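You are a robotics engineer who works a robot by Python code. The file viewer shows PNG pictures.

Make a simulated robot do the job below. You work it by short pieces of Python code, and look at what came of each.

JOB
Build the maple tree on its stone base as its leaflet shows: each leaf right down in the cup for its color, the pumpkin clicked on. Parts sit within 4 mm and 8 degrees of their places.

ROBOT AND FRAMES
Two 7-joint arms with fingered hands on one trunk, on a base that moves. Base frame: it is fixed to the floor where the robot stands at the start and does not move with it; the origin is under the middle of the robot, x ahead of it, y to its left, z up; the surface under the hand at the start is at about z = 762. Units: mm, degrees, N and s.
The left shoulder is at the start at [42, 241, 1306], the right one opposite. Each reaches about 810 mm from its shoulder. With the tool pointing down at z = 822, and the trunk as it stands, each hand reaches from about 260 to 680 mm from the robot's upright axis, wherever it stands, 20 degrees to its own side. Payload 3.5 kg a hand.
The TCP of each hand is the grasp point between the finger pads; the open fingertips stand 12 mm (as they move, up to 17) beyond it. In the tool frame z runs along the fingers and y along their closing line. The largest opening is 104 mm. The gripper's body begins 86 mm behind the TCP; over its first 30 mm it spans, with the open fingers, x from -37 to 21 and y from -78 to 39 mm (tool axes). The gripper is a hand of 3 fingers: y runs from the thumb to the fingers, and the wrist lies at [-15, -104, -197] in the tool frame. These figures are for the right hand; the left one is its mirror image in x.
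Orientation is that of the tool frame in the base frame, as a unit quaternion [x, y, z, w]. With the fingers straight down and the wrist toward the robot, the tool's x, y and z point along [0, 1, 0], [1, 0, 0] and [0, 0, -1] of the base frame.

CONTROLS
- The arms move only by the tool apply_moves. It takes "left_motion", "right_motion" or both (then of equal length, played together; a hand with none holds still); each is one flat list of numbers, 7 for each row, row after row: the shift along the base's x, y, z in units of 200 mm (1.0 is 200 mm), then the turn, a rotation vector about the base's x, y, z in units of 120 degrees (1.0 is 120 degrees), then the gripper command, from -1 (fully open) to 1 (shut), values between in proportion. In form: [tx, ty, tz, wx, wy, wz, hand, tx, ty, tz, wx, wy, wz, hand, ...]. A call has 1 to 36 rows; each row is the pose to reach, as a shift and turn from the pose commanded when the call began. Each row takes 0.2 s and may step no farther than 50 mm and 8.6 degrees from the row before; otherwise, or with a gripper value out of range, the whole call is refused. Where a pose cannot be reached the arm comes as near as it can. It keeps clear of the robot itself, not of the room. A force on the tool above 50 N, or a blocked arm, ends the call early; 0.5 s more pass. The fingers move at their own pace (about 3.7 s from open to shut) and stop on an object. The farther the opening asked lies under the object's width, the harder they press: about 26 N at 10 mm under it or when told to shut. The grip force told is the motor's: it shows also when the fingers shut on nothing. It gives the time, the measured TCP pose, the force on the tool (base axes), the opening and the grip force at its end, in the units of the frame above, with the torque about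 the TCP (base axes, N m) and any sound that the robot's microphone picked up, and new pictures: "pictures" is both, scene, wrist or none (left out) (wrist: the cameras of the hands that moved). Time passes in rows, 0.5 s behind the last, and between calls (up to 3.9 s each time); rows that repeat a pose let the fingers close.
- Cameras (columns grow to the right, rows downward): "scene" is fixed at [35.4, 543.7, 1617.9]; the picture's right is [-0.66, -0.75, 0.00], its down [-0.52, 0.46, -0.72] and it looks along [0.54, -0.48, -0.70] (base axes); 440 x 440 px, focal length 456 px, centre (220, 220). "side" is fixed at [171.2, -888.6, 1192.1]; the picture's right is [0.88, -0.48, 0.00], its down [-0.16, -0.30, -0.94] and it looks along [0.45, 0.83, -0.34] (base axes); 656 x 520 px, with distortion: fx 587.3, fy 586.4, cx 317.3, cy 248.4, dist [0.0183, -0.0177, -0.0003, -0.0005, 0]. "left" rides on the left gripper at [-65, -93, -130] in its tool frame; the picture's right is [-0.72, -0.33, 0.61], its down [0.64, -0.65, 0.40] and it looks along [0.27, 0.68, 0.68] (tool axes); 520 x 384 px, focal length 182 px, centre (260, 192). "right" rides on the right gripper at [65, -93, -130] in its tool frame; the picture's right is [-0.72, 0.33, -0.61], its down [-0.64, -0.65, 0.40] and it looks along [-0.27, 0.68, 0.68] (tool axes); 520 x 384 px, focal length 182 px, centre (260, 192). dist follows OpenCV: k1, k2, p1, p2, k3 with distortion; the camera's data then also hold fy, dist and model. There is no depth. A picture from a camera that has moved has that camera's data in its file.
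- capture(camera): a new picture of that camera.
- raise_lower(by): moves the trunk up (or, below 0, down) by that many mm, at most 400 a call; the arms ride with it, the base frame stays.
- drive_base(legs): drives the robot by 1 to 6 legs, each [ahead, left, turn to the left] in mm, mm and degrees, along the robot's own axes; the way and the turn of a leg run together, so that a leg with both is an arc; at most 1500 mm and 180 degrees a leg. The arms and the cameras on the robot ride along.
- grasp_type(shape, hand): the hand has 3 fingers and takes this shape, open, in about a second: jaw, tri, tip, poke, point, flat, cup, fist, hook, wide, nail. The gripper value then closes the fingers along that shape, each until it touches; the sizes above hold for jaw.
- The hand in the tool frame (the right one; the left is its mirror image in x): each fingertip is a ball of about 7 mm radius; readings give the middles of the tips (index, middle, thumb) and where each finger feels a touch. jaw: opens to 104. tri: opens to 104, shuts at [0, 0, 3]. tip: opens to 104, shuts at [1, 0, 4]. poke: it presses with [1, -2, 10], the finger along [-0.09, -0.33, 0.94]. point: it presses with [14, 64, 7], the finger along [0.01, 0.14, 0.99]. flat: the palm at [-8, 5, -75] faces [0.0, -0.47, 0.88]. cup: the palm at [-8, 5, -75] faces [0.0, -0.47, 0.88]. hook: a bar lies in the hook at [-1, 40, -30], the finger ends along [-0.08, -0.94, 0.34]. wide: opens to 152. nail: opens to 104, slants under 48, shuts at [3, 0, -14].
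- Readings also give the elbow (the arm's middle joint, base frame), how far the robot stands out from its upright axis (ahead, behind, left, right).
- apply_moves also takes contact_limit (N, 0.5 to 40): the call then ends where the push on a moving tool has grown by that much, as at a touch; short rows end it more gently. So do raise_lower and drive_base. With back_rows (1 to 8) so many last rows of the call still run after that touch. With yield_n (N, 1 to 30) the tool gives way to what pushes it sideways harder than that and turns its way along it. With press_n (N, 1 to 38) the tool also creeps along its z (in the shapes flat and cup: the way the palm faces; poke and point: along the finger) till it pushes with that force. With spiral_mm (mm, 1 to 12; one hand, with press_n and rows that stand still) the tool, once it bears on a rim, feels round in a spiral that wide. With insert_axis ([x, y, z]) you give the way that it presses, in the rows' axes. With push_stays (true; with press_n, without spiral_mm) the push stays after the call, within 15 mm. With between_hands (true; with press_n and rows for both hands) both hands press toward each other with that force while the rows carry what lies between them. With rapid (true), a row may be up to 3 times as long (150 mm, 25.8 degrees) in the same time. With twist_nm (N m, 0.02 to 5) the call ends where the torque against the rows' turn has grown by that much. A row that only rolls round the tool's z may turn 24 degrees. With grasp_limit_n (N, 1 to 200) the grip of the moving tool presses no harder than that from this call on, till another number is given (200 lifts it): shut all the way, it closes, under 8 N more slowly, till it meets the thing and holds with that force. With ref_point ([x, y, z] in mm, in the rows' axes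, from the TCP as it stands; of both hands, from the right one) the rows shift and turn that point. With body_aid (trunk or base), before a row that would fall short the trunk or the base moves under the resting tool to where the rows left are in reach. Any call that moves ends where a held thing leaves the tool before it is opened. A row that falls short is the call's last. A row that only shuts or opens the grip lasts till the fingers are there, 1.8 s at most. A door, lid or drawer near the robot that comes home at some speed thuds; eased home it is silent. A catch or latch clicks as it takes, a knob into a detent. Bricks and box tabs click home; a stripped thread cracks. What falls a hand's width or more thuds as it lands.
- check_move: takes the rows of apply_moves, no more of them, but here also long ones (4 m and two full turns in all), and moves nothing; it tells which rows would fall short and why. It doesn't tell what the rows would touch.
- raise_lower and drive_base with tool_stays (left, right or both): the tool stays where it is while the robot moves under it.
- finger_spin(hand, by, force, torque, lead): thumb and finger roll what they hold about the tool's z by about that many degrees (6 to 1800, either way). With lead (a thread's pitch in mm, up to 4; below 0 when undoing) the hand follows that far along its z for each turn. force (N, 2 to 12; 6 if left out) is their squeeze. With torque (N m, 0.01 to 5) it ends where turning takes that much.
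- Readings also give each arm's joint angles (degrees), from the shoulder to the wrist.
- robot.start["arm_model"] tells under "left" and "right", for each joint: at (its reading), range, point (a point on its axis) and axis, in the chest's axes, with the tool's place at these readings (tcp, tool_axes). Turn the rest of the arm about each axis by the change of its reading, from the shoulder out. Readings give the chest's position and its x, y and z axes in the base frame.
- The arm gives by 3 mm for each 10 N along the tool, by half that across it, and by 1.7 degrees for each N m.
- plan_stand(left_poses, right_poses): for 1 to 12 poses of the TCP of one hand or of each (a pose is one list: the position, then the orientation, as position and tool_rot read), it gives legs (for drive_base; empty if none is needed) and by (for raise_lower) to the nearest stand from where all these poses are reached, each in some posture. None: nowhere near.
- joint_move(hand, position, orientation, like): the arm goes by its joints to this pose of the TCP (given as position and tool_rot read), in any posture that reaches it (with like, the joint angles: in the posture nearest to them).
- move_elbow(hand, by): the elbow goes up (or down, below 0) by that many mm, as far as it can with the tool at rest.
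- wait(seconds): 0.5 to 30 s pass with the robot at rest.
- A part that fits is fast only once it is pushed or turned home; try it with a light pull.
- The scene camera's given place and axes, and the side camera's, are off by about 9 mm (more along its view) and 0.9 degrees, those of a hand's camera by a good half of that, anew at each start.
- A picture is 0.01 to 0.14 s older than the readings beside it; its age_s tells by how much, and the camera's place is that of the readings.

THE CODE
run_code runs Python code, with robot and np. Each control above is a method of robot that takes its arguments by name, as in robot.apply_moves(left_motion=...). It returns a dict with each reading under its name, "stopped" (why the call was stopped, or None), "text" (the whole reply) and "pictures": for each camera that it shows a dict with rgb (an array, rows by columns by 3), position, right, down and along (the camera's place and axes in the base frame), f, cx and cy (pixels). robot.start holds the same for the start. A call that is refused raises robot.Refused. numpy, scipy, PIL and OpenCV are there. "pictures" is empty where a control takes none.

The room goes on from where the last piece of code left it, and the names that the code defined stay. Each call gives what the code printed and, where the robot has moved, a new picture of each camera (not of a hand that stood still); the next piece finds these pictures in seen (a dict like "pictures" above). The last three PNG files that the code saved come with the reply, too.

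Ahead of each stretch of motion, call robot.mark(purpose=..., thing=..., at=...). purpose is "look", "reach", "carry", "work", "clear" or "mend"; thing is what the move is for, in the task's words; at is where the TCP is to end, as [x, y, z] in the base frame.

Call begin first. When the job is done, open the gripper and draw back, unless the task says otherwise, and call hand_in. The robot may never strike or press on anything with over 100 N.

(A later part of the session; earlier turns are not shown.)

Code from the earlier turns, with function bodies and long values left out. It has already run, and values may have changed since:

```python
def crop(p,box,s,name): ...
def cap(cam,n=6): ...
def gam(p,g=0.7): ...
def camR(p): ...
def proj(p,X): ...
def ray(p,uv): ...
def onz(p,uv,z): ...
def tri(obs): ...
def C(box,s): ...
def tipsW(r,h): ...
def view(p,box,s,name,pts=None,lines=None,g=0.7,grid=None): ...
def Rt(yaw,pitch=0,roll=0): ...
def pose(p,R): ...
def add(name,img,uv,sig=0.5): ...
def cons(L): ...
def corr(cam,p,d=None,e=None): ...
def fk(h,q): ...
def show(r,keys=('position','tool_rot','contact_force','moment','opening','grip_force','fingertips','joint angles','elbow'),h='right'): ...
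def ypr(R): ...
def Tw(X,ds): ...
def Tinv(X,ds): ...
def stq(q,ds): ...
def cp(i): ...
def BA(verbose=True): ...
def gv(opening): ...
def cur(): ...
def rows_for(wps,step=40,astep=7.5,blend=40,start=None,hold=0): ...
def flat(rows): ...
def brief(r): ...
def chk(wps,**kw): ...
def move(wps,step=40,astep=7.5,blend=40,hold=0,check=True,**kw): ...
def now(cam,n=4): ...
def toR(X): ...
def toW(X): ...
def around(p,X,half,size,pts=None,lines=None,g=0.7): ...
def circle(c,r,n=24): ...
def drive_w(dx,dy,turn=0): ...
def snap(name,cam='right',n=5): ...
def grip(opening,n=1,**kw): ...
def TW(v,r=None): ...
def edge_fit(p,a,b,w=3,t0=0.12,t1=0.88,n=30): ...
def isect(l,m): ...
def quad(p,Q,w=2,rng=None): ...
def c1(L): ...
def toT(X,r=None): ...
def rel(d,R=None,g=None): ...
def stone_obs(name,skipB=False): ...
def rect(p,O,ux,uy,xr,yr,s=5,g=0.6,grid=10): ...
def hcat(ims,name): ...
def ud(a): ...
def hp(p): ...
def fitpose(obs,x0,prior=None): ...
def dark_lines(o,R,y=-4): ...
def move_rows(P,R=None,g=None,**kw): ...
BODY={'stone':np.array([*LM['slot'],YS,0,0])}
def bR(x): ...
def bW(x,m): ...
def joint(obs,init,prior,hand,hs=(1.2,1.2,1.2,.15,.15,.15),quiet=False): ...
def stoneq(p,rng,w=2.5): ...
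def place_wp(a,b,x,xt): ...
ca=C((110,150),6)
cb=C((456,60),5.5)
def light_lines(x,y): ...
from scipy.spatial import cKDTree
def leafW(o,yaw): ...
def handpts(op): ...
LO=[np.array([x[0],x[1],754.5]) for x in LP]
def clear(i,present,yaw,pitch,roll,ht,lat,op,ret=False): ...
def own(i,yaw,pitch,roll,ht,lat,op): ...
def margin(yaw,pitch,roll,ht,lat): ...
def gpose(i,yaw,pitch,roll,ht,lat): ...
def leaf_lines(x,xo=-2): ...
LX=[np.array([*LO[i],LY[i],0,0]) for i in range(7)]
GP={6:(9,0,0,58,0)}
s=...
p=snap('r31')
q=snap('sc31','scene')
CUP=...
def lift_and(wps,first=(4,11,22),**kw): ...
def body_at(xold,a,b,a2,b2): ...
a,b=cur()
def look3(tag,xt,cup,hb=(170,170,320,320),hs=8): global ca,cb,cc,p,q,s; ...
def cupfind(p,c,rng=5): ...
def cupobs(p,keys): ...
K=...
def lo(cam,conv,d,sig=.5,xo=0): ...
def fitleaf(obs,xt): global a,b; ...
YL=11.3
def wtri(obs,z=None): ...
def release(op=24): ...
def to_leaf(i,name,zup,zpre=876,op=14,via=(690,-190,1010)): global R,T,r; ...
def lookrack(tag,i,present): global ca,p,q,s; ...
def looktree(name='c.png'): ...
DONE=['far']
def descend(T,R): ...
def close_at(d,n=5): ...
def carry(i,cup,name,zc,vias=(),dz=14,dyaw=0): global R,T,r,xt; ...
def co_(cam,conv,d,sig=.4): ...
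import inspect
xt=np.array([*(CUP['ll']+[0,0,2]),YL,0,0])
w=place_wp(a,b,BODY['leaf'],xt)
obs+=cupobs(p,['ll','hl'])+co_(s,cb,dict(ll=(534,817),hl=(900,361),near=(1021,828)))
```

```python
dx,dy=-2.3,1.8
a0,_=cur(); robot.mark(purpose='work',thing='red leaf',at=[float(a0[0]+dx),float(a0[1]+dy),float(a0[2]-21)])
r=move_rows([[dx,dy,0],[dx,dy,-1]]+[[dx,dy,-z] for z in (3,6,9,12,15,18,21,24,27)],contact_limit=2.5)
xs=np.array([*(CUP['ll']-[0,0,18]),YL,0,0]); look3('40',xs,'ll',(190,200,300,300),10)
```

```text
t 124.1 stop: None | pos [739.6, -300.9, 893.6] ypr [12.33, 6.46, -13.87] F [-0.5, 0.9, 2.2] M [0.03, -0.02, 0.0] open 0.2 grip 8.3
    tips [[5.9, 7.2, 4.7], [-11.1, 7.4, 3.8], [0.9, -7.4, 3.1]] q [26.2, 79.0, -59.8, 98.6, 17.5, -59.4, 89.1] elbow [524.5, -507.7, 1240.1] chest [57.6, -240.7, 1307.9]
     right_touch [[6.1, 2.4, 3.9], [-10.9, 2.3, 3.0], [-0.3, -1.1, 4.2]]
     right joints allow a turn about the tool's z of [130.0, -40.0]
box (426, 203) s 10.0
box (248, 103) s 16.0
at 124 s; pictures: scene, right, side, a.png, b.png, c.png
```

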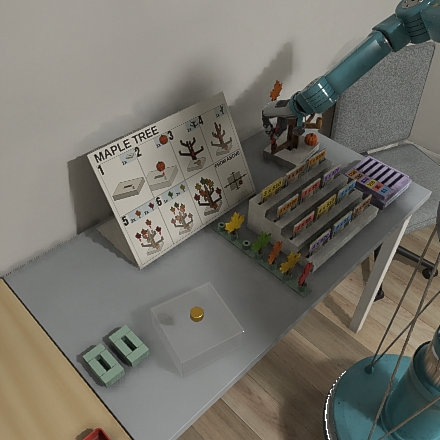

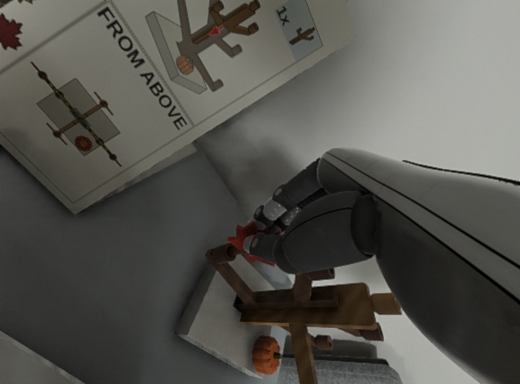

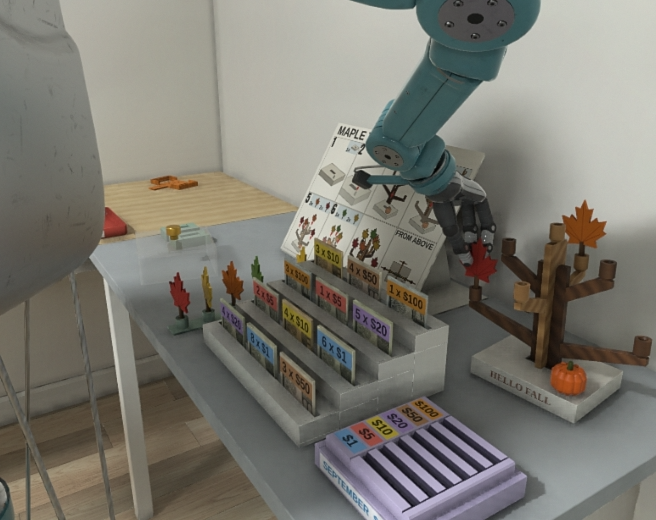

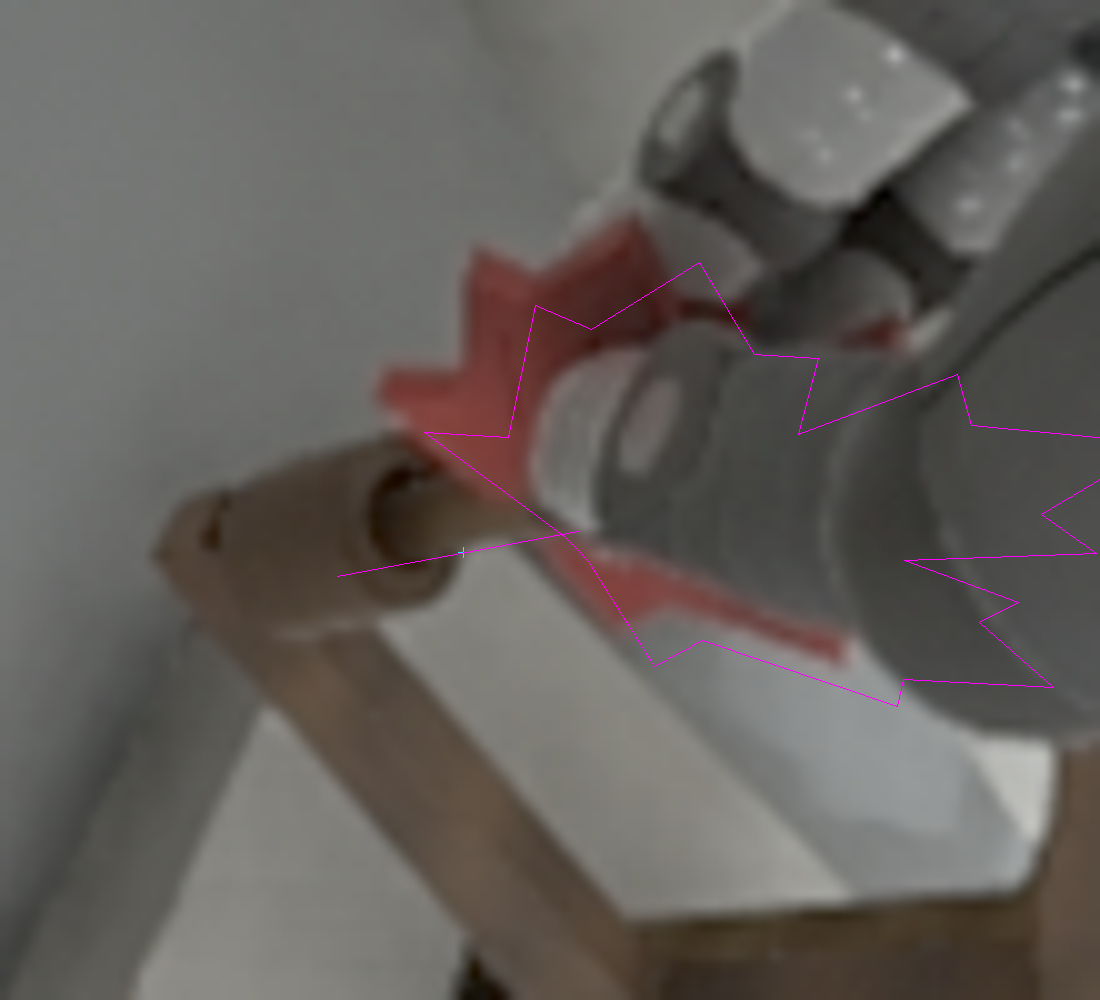

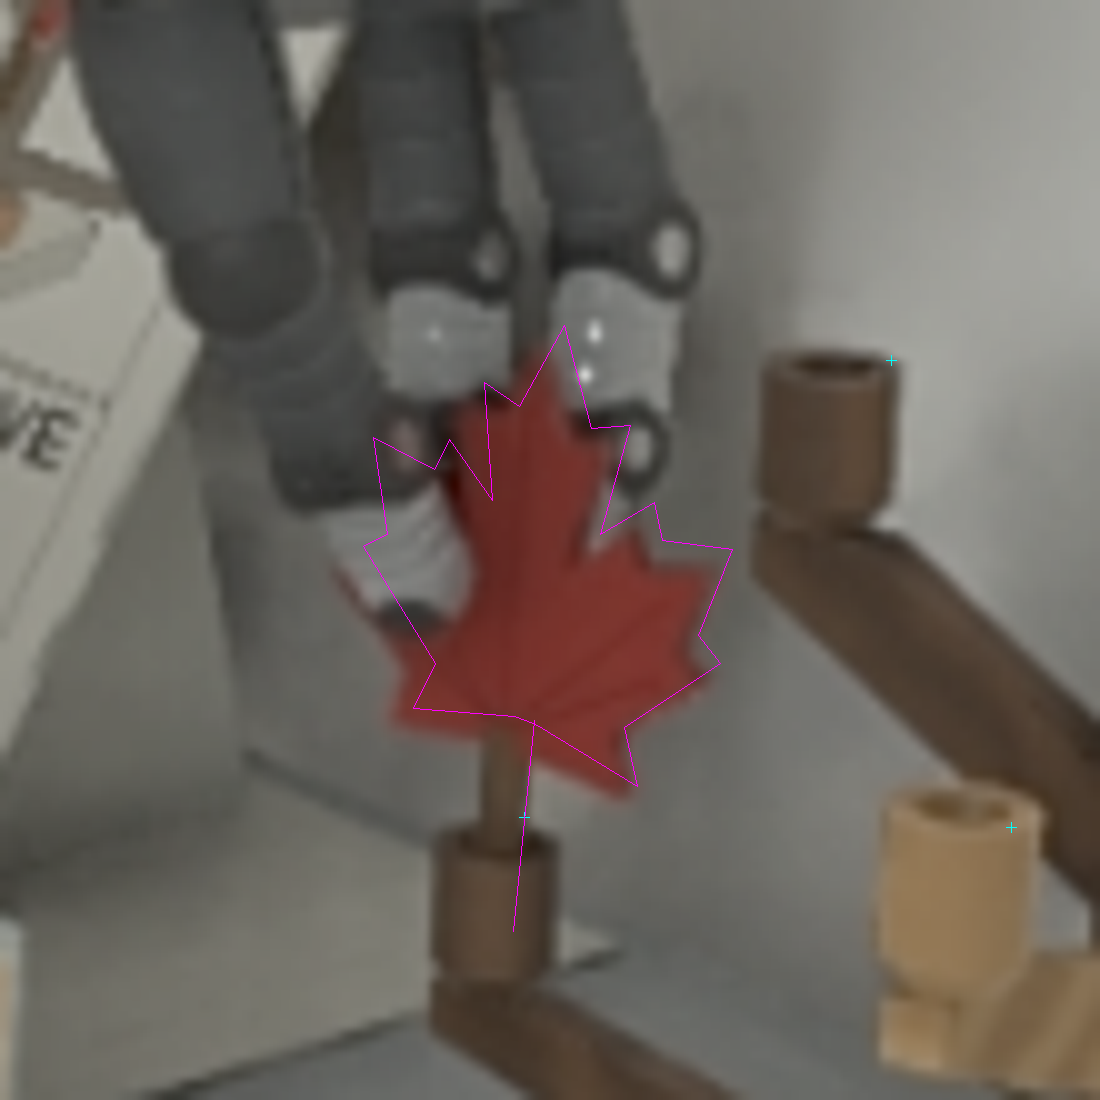

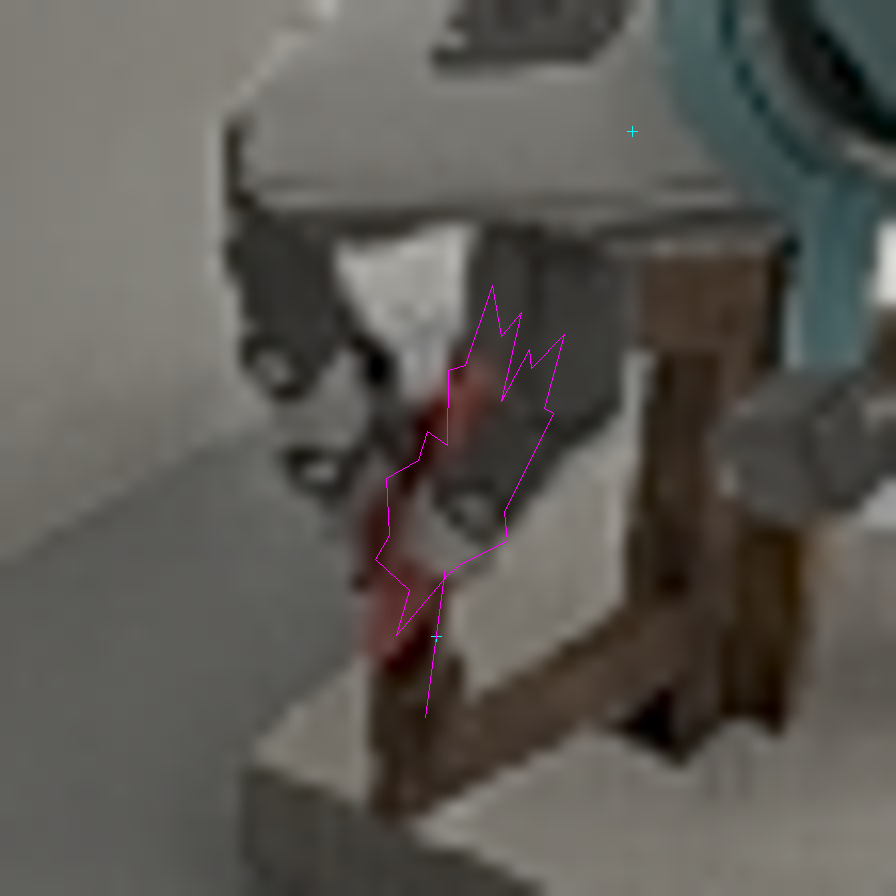

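```python
a0,_=cur(); robot.mark(purpose='clear',thing='red leaf',at=[float(a0[0]-1.5),float(a0[1]-3),float(a0[2]+4)])
r=move_rows([[-.7,-1.5,2],[-1.5,-3,4]])
r=release(24)
look3('41',xs,'ll',(190,200,300,300),10); DONE.append('ll'); looktree()
```

```text
t 124.8 stop: None | pos [737.2, -304.0, 894.6] ypr [12.33, 6.46, -13.87] F [0.0, 0.3, 0.2] M [0.04, 0.0, 0.0] open 0.2 grip 7.9
    tips [[5.9, 7.2, 4.7], [-11.1, 7.4, 3.8], [0.9, -7.4, 3.1]] q [26.0, 79.9, -59.8, 99.4, 17.7, -59.4, 89.5] elbow [523.7, -510.9, 1242.4] chest [57.7, -240.8, 1307.8]
     right_touch [[4.9, 2.9, 3.6], [-10.7, 2.1, 2.9], [0.5, -2.3, 3.7]]
     right joints allow a turn about the tool's z of [140.0, -40.0]
t 126.5 stop: None | pos [737.4, -304.0, 894.5] ypr [12.34, 6.44, -14.03] F [1.2, 0.9, 0.8] M [-0.01, 0.0, 0.0] open 21.0 grip 0.1
    tips [[5.6, 18.6, 3.8], [-11.0, 19.4, 3.8], [0.0, -19.9, 2.2]] q [26.0, 79.9, -59.8, 99.4, 17.7, -59.4, 89.4] elbow [523.8, -508.0, 1240.4] chest [57.8, -240.8, 1307.8]
     left_mean force [-0.05, 0.12, 0.11]
     right_mean force [0.07, 0.2, 0.17]
     right joints allow a turn about the tool's z of [140.0, -40.0]
box (426, 203) s 10.0
box (248, 103) s 16.0
at 127 s; pictures: scene, right, side, a.png, b.png, c.png
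```

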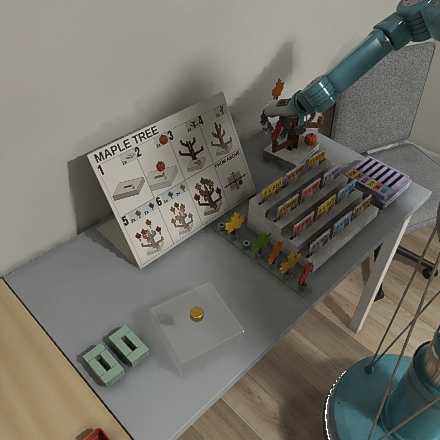

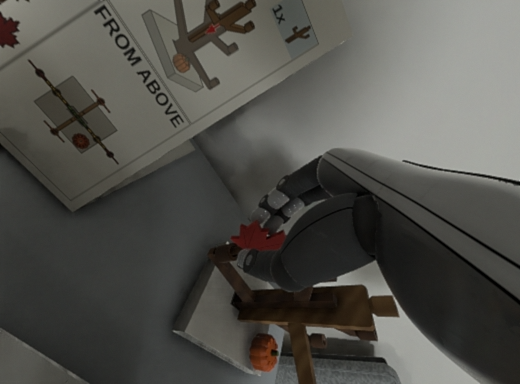

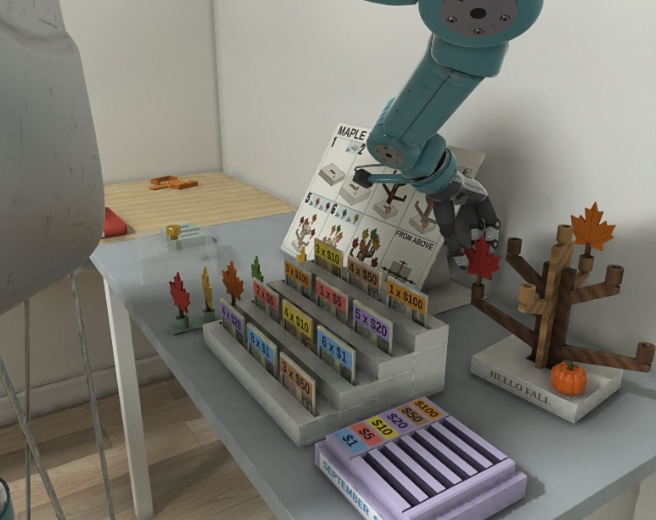

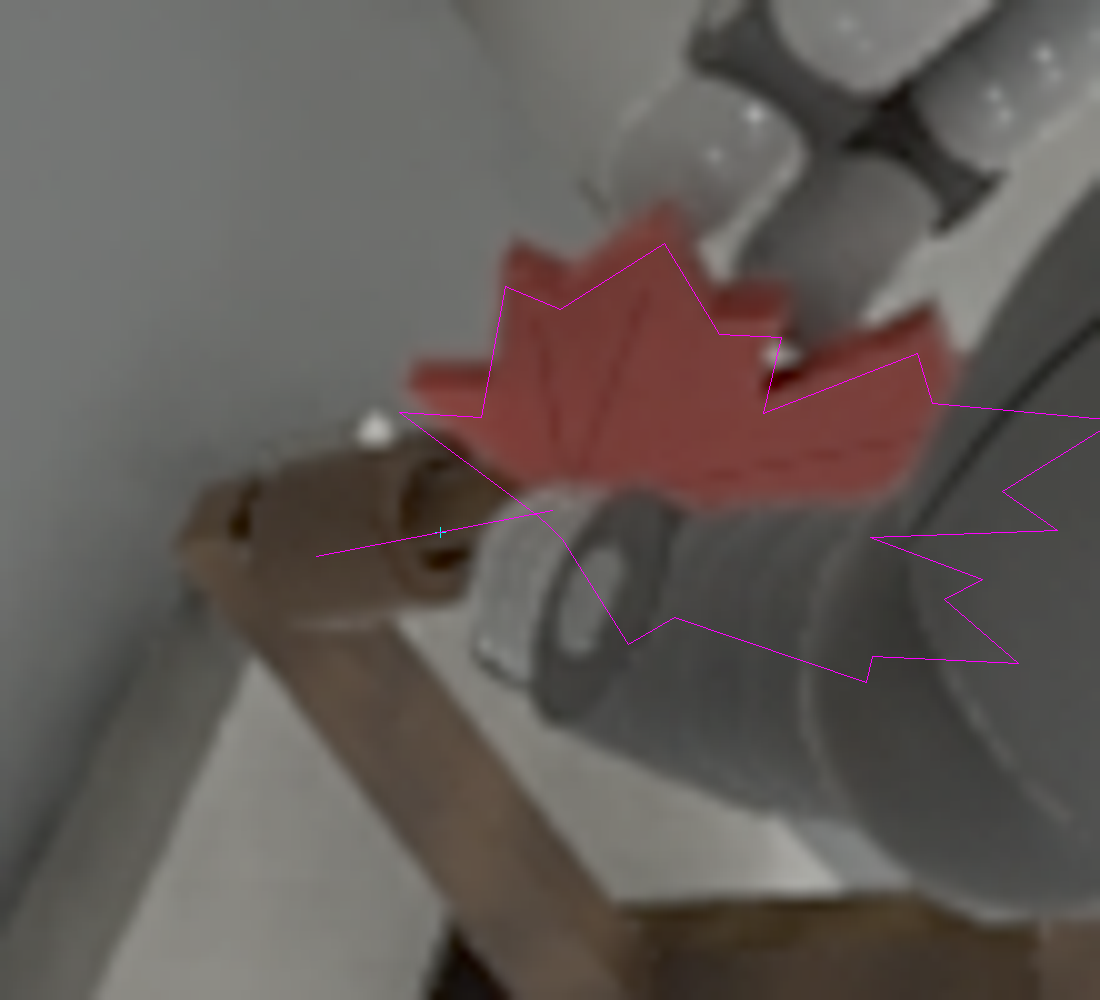

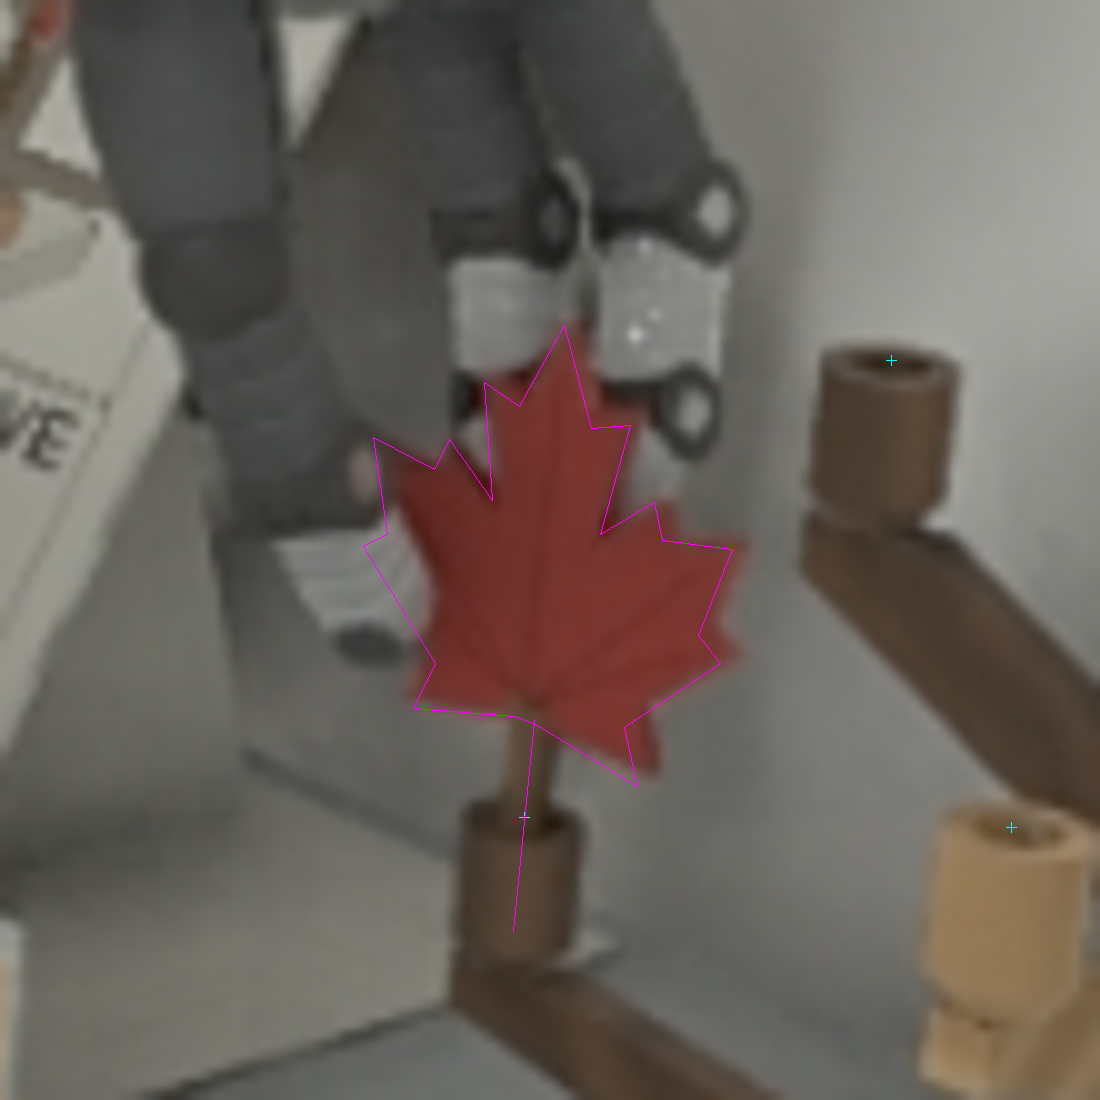

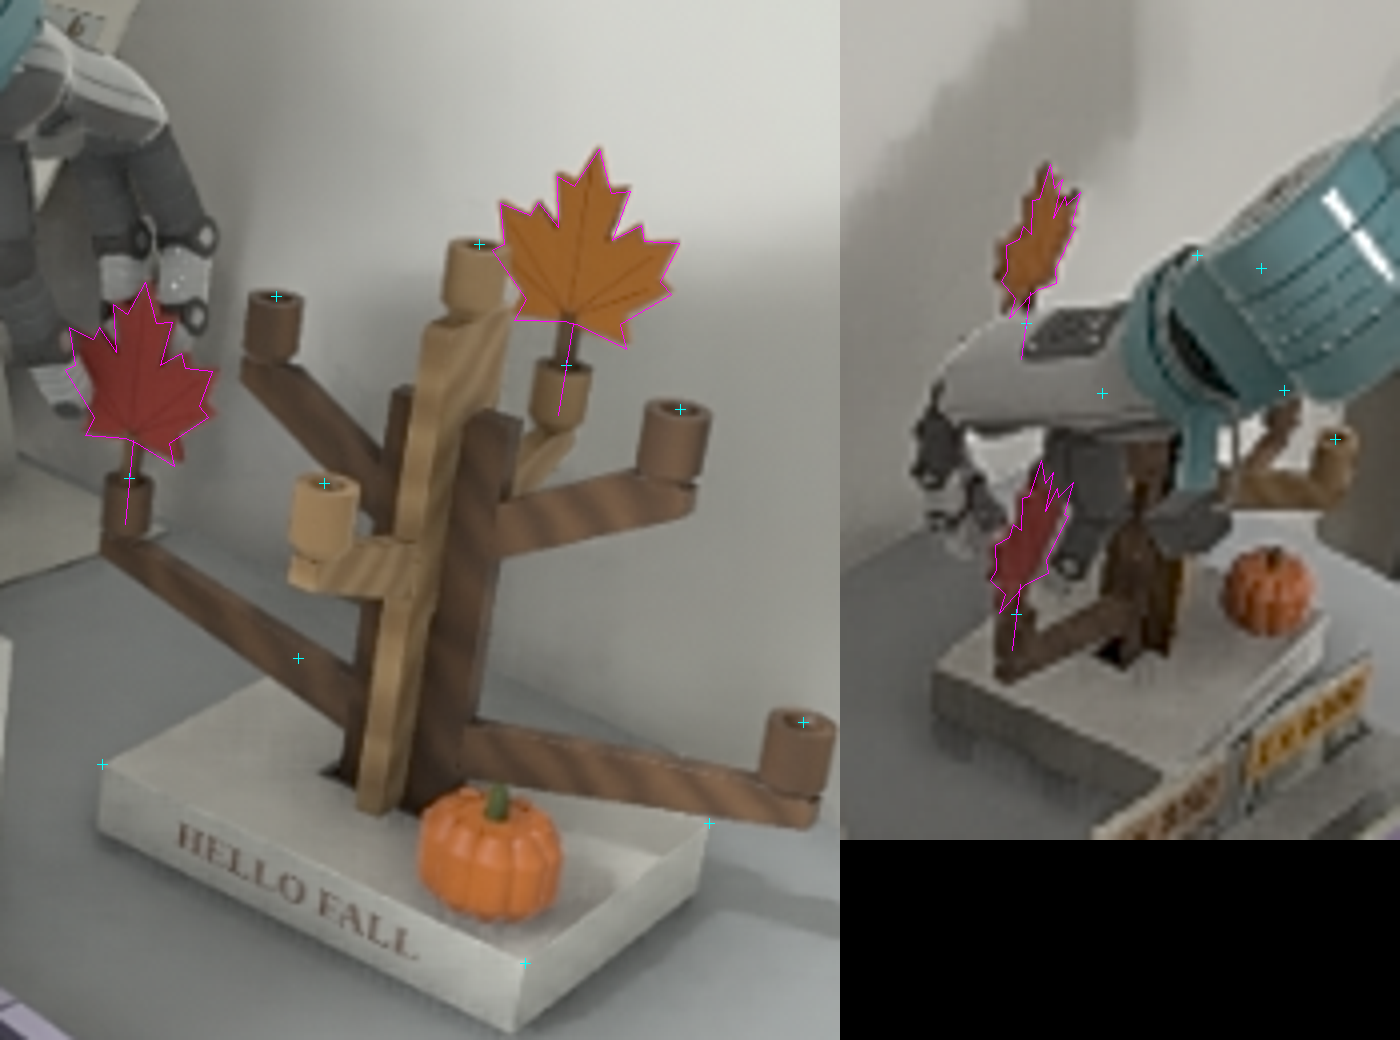

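```python
import types
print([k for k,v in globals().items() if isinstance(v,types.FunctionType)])
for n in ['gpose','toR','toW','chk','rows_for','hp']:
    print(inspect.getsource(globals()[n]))
print(np.array(LX))
```

```text
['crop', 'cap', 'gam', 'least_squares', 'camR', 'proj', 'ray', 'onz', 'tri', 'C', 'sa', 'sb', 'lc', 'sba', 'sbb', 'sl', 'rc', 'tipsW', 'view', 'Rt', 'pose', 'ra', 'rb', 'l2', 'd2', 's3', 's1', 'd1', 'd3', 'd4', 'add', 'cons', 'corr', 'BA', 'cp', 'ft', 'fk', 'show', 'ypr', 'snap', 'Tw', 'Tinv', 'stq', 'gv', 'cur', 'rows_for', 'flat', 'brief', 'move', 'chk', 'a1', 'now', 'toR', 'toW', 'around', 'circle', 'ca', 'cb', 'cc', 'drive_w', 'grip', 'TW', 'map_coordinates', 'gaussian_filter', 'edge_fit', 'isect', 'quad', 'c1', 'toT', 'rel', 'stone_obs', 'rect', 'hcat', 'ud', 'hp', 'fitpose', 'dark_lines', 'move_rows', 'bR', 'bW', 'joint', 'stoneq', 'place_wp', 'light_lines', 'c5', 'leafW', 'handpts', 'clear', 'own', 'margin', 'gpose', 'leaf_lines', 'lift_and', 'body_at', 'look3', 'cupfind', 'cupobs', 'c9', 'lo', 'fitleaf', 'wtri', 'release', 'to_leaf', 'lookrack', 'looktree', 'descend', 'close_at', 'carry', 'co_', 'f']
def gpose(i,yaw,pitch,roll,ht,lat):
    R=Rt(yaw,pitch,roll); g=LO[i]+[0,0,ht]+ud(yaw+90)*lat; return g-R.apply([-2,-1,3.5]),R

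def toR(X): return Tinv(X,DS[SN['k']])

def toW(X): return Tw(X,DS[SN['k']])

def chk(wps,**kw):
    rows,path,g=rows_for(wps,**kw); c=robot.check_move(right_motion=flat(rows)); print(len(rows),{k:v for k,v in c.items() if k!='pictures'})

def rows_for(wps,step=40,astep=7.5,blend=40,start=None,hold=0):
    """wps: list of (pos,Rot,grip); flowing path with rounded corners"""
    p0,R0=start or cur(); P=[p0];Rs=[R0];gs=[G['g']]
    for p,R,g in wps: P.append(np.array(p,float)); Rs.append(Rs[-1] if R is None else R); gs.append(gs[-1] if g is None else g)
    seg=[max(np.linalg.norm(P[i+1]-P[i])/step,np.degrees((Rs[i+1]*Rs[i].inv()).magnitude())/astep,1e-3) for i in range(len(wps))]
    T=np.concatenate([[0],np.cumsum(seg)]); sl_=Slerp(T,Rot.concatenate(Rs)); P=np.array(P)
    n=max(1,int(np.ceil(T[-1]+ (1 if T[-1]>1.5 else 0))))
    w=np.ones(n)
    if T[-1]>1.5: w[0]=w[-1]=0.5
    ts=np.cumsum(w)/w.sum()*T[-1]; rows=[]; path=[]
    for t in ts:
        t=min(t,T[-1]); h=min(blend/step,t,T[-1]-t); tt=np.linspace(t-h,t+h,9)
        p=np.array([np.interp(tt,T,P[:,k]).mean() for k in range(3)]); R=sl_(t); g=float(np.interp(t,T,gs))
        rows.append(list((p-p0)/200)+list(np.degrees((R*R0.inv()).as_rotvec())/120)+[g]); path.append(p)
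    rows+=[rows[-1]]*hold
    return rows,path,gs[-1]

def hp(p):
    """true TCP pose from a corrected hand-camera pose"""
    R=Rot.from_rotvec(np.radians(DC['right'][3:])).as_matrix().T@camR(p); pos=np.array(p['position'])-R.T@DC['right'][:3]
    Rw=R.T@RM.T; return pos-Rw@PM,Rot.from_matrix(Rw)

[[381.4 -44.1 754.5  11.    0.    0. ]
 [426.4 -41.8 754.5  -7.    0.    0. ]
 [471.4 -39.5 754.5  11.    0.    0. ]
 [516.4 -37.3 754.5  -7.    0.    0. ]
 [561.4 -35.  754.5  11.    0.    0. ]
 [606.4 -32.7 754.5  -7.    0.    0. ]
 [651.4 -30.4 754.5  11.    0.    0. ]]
at 127 s; pictures: none, as the robot has not moved
```

```python
a_,b_=cur()
for gp in [(18,8,0,58,12),(13,9,-8,60,12),(16,5,0,58,8)]:
    T,R=gpose(0,*gp); T=toR(T); print(gp,T)
    chk([([a_[0],a_[1]+8,975],None,None),((600,-170,1000),R,gv(14)),([T[0],T[1],945],None,None),([T[0],T[1],876],None,None),(T,None,None)],step=42,blend=28)
hcat([around(q,LO[0]+[30,0,70],40,640)[0],around(s,LO[0]+[30,0,70],60,640)[0]],'b.png')
```

```text
(18, 8, 0, 58, 12) [377.6 -30.6 816.1]
17 {'stopped': None, 'text': 'every row is in reach\nright fingertips at the last pose, as now bent (base frame): [[394.0, -20.0, 816.0], [399.0, -36.0, 816.0], [359.0, -38.0, 812.0]]', 'every row is in reach': '', 'right fingertips at the last pose, as now bent (base frame)': [[394.0, -20.0, 816.0], [399.0, -36.0, 816.0], [359.0, -38.0, 812.0]]}
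(13, 9, -8, 60, 12) [378.6 -29.9 817.8]
17 {'stopped': None, 'text': 'every row is in reach\nright fingertips at the last pose, as now bent (base frame): [[396.0, -21.0, 818.0], [399.0, -38.0, 820.0], [360.0, -36.0, 813.0]]', 'every row is in reach': '', 'right fingertips at the last pose, as now bent (base frame)': [[396.0, -21.0, 818.0], [399.0, -38.0, 820.0], [360.0, -36.0, 813.0]]}
(16, 5, 0, 58, 8) [379.3 -34.3 816.1]
17 {'stopped': None, 'text': 'every row is in reach\nright fingertips at the last pose, as now bent (base frame): [[396.0, -24.0, 815.0], [401.0, -41.0, 815.0], [360.0, -41.0, 813.0]]', 'every row is in reach': '', 'right fingertips at the last pose, as now bent (base frame)': [[396.0, -24.0, 815.0], [401.0, -41.0, 815.0], [360.0, -41.0, 813.0]]}
box (256, 222) s 8.0
box (137, 222) s 5.333333333333333
at 127 s; pictures: scene, side, b.png
```

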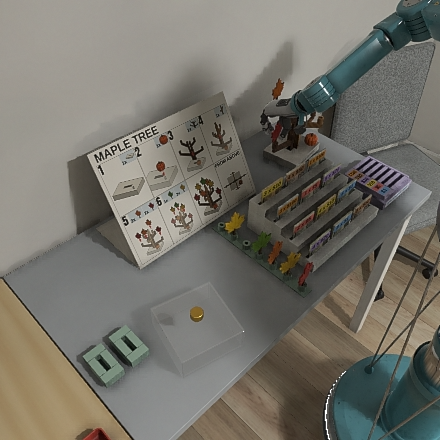

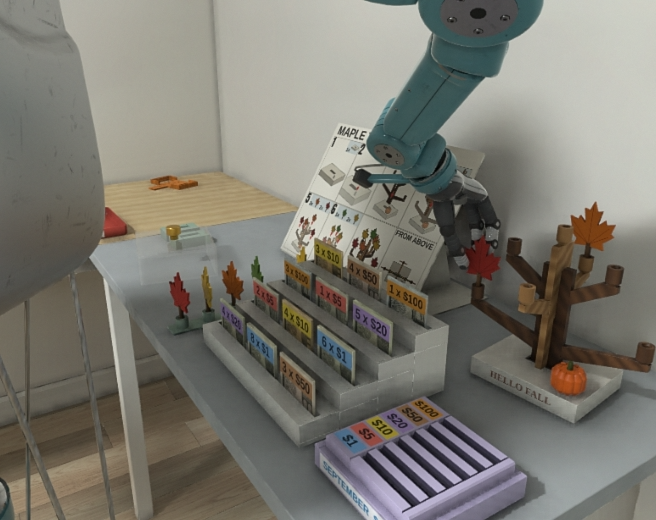

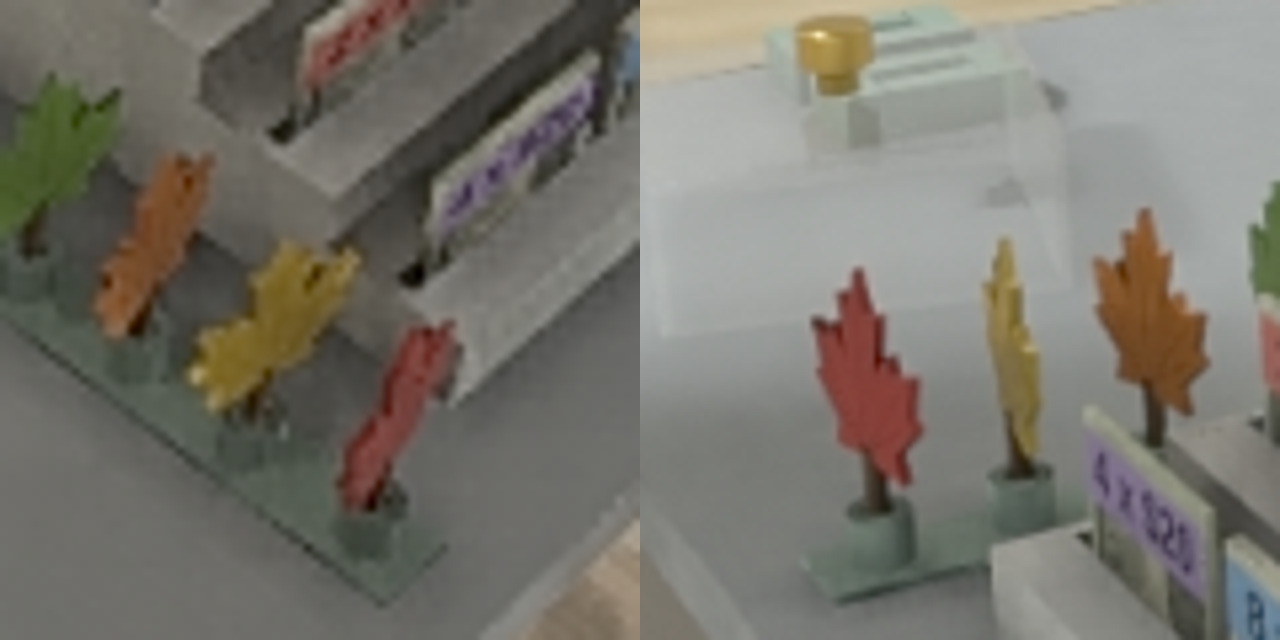

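```python
def cuppts(k):
    c=CUP[k]; return np.array([[c[0]+10*np.cos(t),c[1]+10*np.sin(t),c[2]-z] for t in np.linspace(0,6.28,24) for z in np.linspace(0,32,9)])
def treeclear(cup,gp,others,op=24,leaves=()):
    yaw,pitch,roll,ht,lat=gp; R=Rt(YL+1.5,6.3,roll); g=CUP[cup]-[0,0,18]+[0,0,ht]+ud(YL+90)*lat; T=g-R.apply([-2,-1,3.5]); out={}
    for k in list(others)+['L'+k for k in leaves]:
        t=cKDTree(leafW(CUP[k[1:]]-[0,0,18],YL) if k[0]=='L' else cuppts(k)); m=99
        for o in (3,op):
            P,Rr=handpts(o); W=R.apply(P)+T; m=min(m,min((t.query(W+[0,0,dz])[0]-Rr).min() for dz in range(0,90,6)))
        out[k]=round(m,1)
    return out
for gp in [(18,8,0,58,12),(13,9,-8,60,12),(16,7,0,58,8),(16,8,0,58,4),(14,8,0,58,0),(14,10,0,60,0),(16,10,0,60,4),(14,8,0,64,0),(14,8,0,70,0),(14,9,0,72,0),(18,9,0,60,6)]:
    print(gp,np.round(clear(0,[0,1,2,3,5],*gp,14),1),round(own(0,*gp,14),1),round(margin(*gp),1),treeclear('lr',gp,['hr']))
print(np.round(clear(4,[0,1,2,3,4,5],*GP[4],14),1),own(4,*GP[4],14),margin(*GP[4]))
```

```text
(18, 8, 0, 58, 12) [99.   5.5] 3.5 6.7 {'hr': np.float64(12.6)}
(13, 9, -8, 60, 12) [99.   7.1] 5.5 6.7 {'hr': np.float64(12.5)}
(16, 7, 0, 58, 8) [99.   0.9] 4.6 6.3 {'hr': np.float64(16.3)}
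(16, 8, 0, 58, 4) [99.  -1.5] 4.9 7.0 {'hr': np.float64(20.1)}
(14, 8, 0, 58, 0) [99.  -2.8] 5.5 6.4 {'hr': np.float64(23.9)}
(14, 10, 0, 60, 0) [99.  -0.3] 5.5 4.3 {'hr': np.float64(23.9)}
(16, 10, 0, 60, 4) [99.   0.7] 4.9 5.2 {'hr': np.float64(20.1)}
(14, 8, 0, 64, 0) [99.  -0.5] 5.5 0.4 {'hr': np.float64(23.9)}
(14, 8, 0, 70, 0) [99.   1.8] 5.5 1.0 {'hr': np.float64(23.9)}
(14, 9, 0, 72, 0) [99.   3.3] 5.5 1.3 {'hr': np.float64(23.9)}
(18, 9, 0, 60, 6) [99.   1.9] 4.2 4.4 {'hr': np.float64(18.2)}
[5.1 5. ] 4.966955702631459 6.178487589300512
at 127 s; pictures: none, as the robot has not moved
```

```python
GP[0]=(13,8,-8,60,12)
print(clear(0,[0,1,2,3,5],*GP[0],14),own(0,*GP[0],14))
to_leaf(0,'red leaf',975,via=(540,-153,965))
print(T,ypr(R))
lookrack('42',0,[0,1,2,3,5]); looktree()
```

```text
[99, np.float64(6.557341194224051)] 5.4968478152780555
t 130.5 stop: None | pos [377.2, -31.3, 876.2] ypr [13.48, 8.11, -8.25] F [-0.5, -0.6, 0.6] M [-0.02, -0.02, 0.0] open 12.5 grip 0.1
    tips [[6.5, 14.0, 4.6], [-10.7, 13.8, 3.6], [-0.2, -16.3, 3.8]] q [72.8, 12.6, -118.4, 103.6, 39.2, -106.4, 142.1] elbow [462.6, -172.7, 1188.3] chest [57.9, -240.6, 1307.1]
     right joints allow a turn about the tool's z of [40.0, -110.0]
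[378.7 -29.9 817.8] [13.0, 8.0, -8.0]
box (266, 229) s 8.0
box (128, 235) s 6.4
at 131 s; pictures: scene, right, side, a.png, b.png, c.png
```

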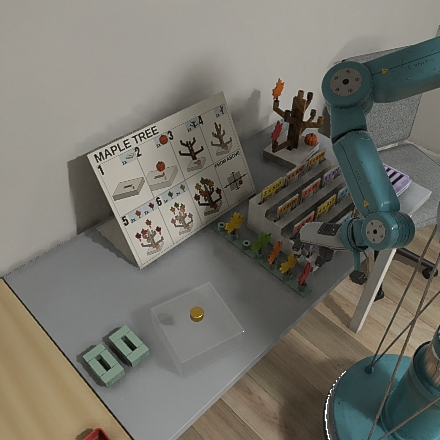

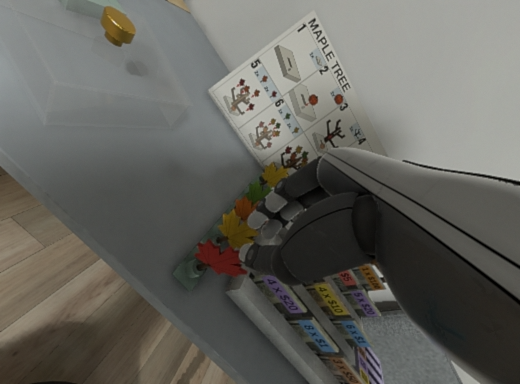

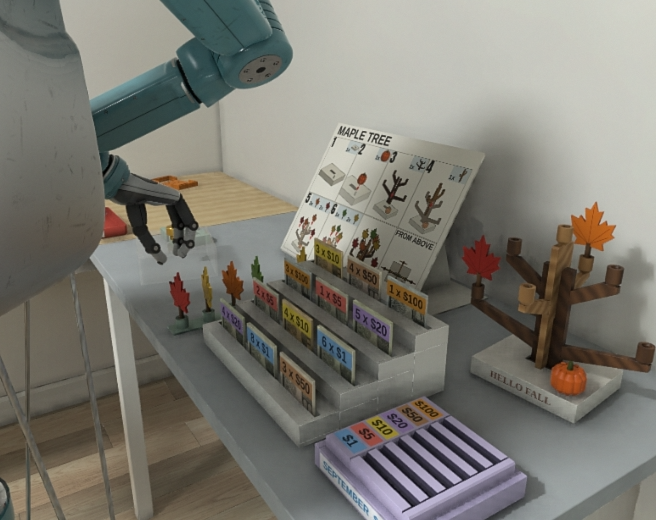

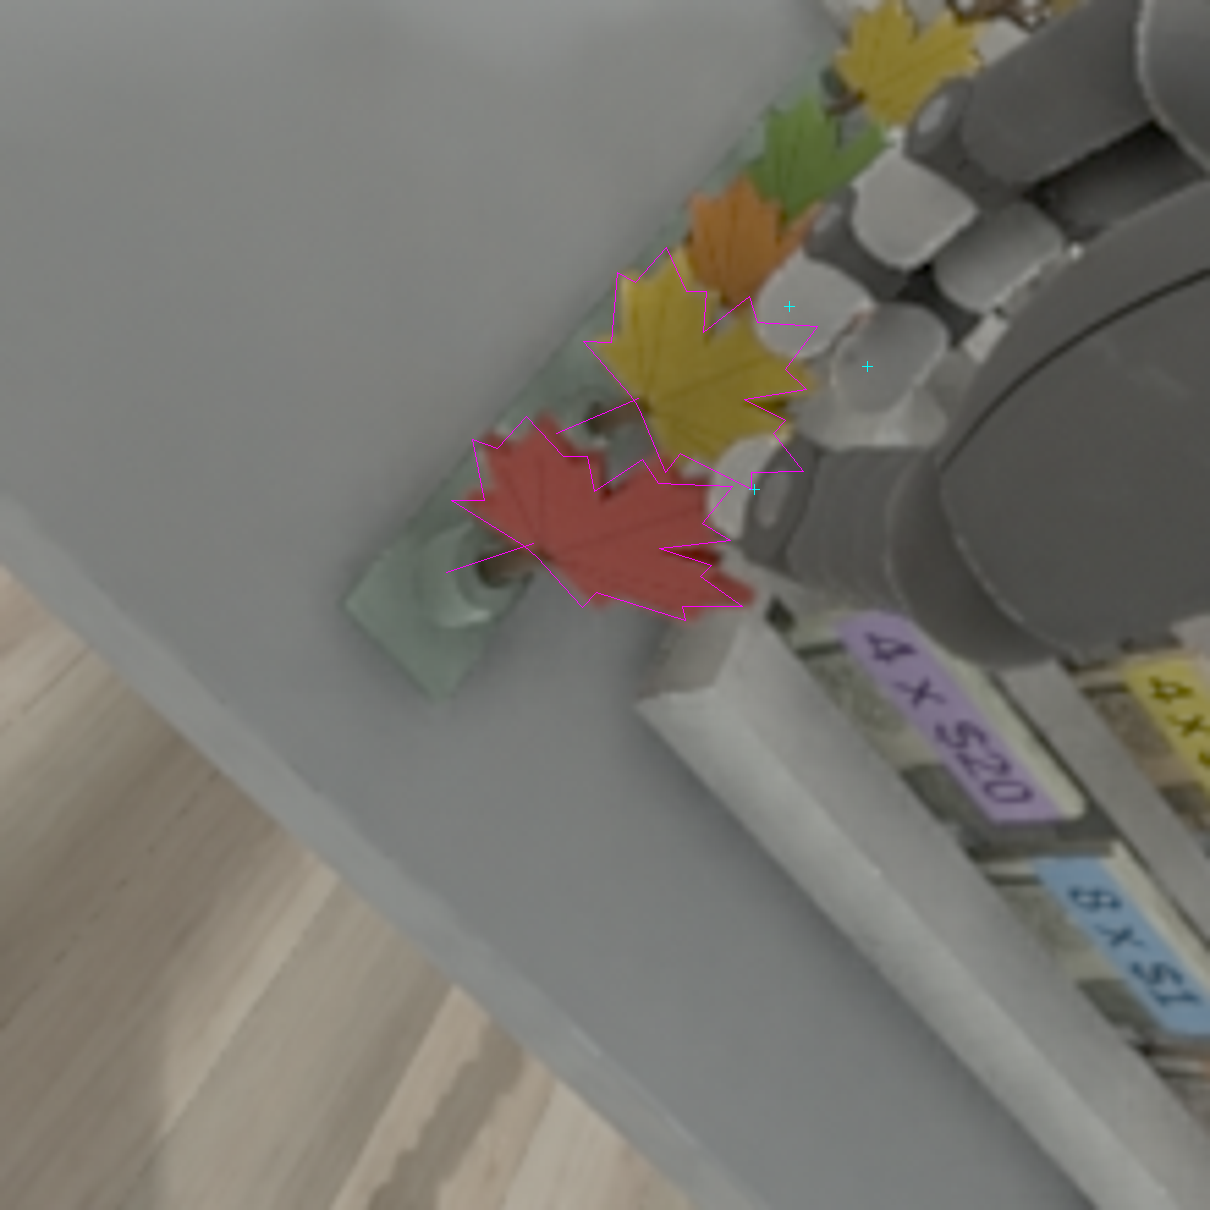

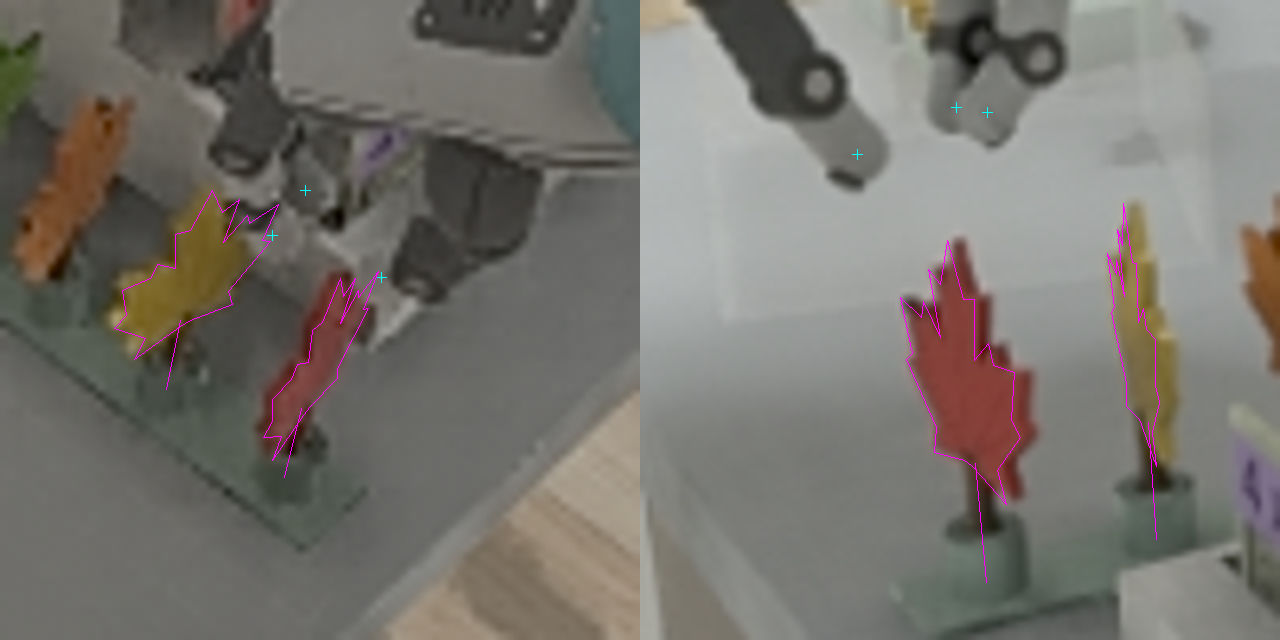

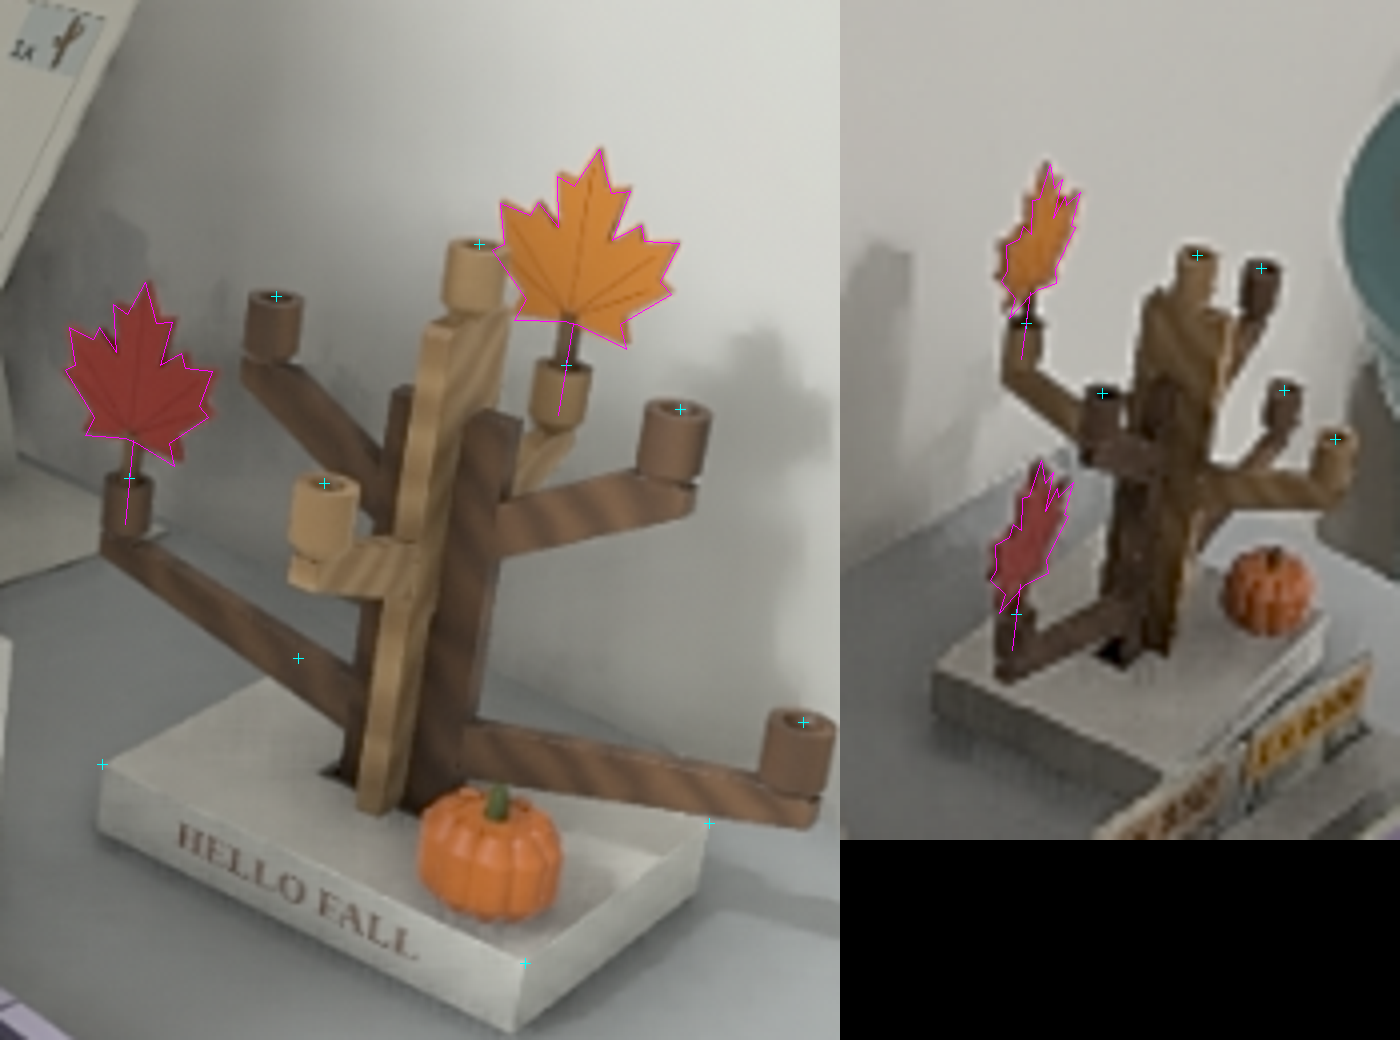

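```python
T=T+[1.3,0,0]; LX[0][0]+=1.3
r=descend(T,R); print(T)
lookrack('43',0,[0,1,2,3,5])
```

```text
t 133.6 stop: None | pos [381.3, -29.9, 818.0] ypr [12.85, 7.8, -7.75] F [0.7, -0.3, 0.1] M [-0.02, -0.02, -0.02] open 12.5 grip 0.0
    tips [[6.5, 14.0, 4.6], [-10.7, 13.8, 3.6], [-0.2, -16.3, 3.8]] q [66.1, 10.6, -120.5, 92.5, 34.0, -99.6, 141.2] elbow [443.4, -176.7, 1152.0] chest [57.8, -240.7, 1307.1]
     right joints allow a turn about the tool's z of [60.0, -110.0]
[380.  -29.9 817.8]
box (266, 229) s 8.0
box (128, 235) s 6.4
at 134 s; pictures: scene, right, side, a.png, b.png
```

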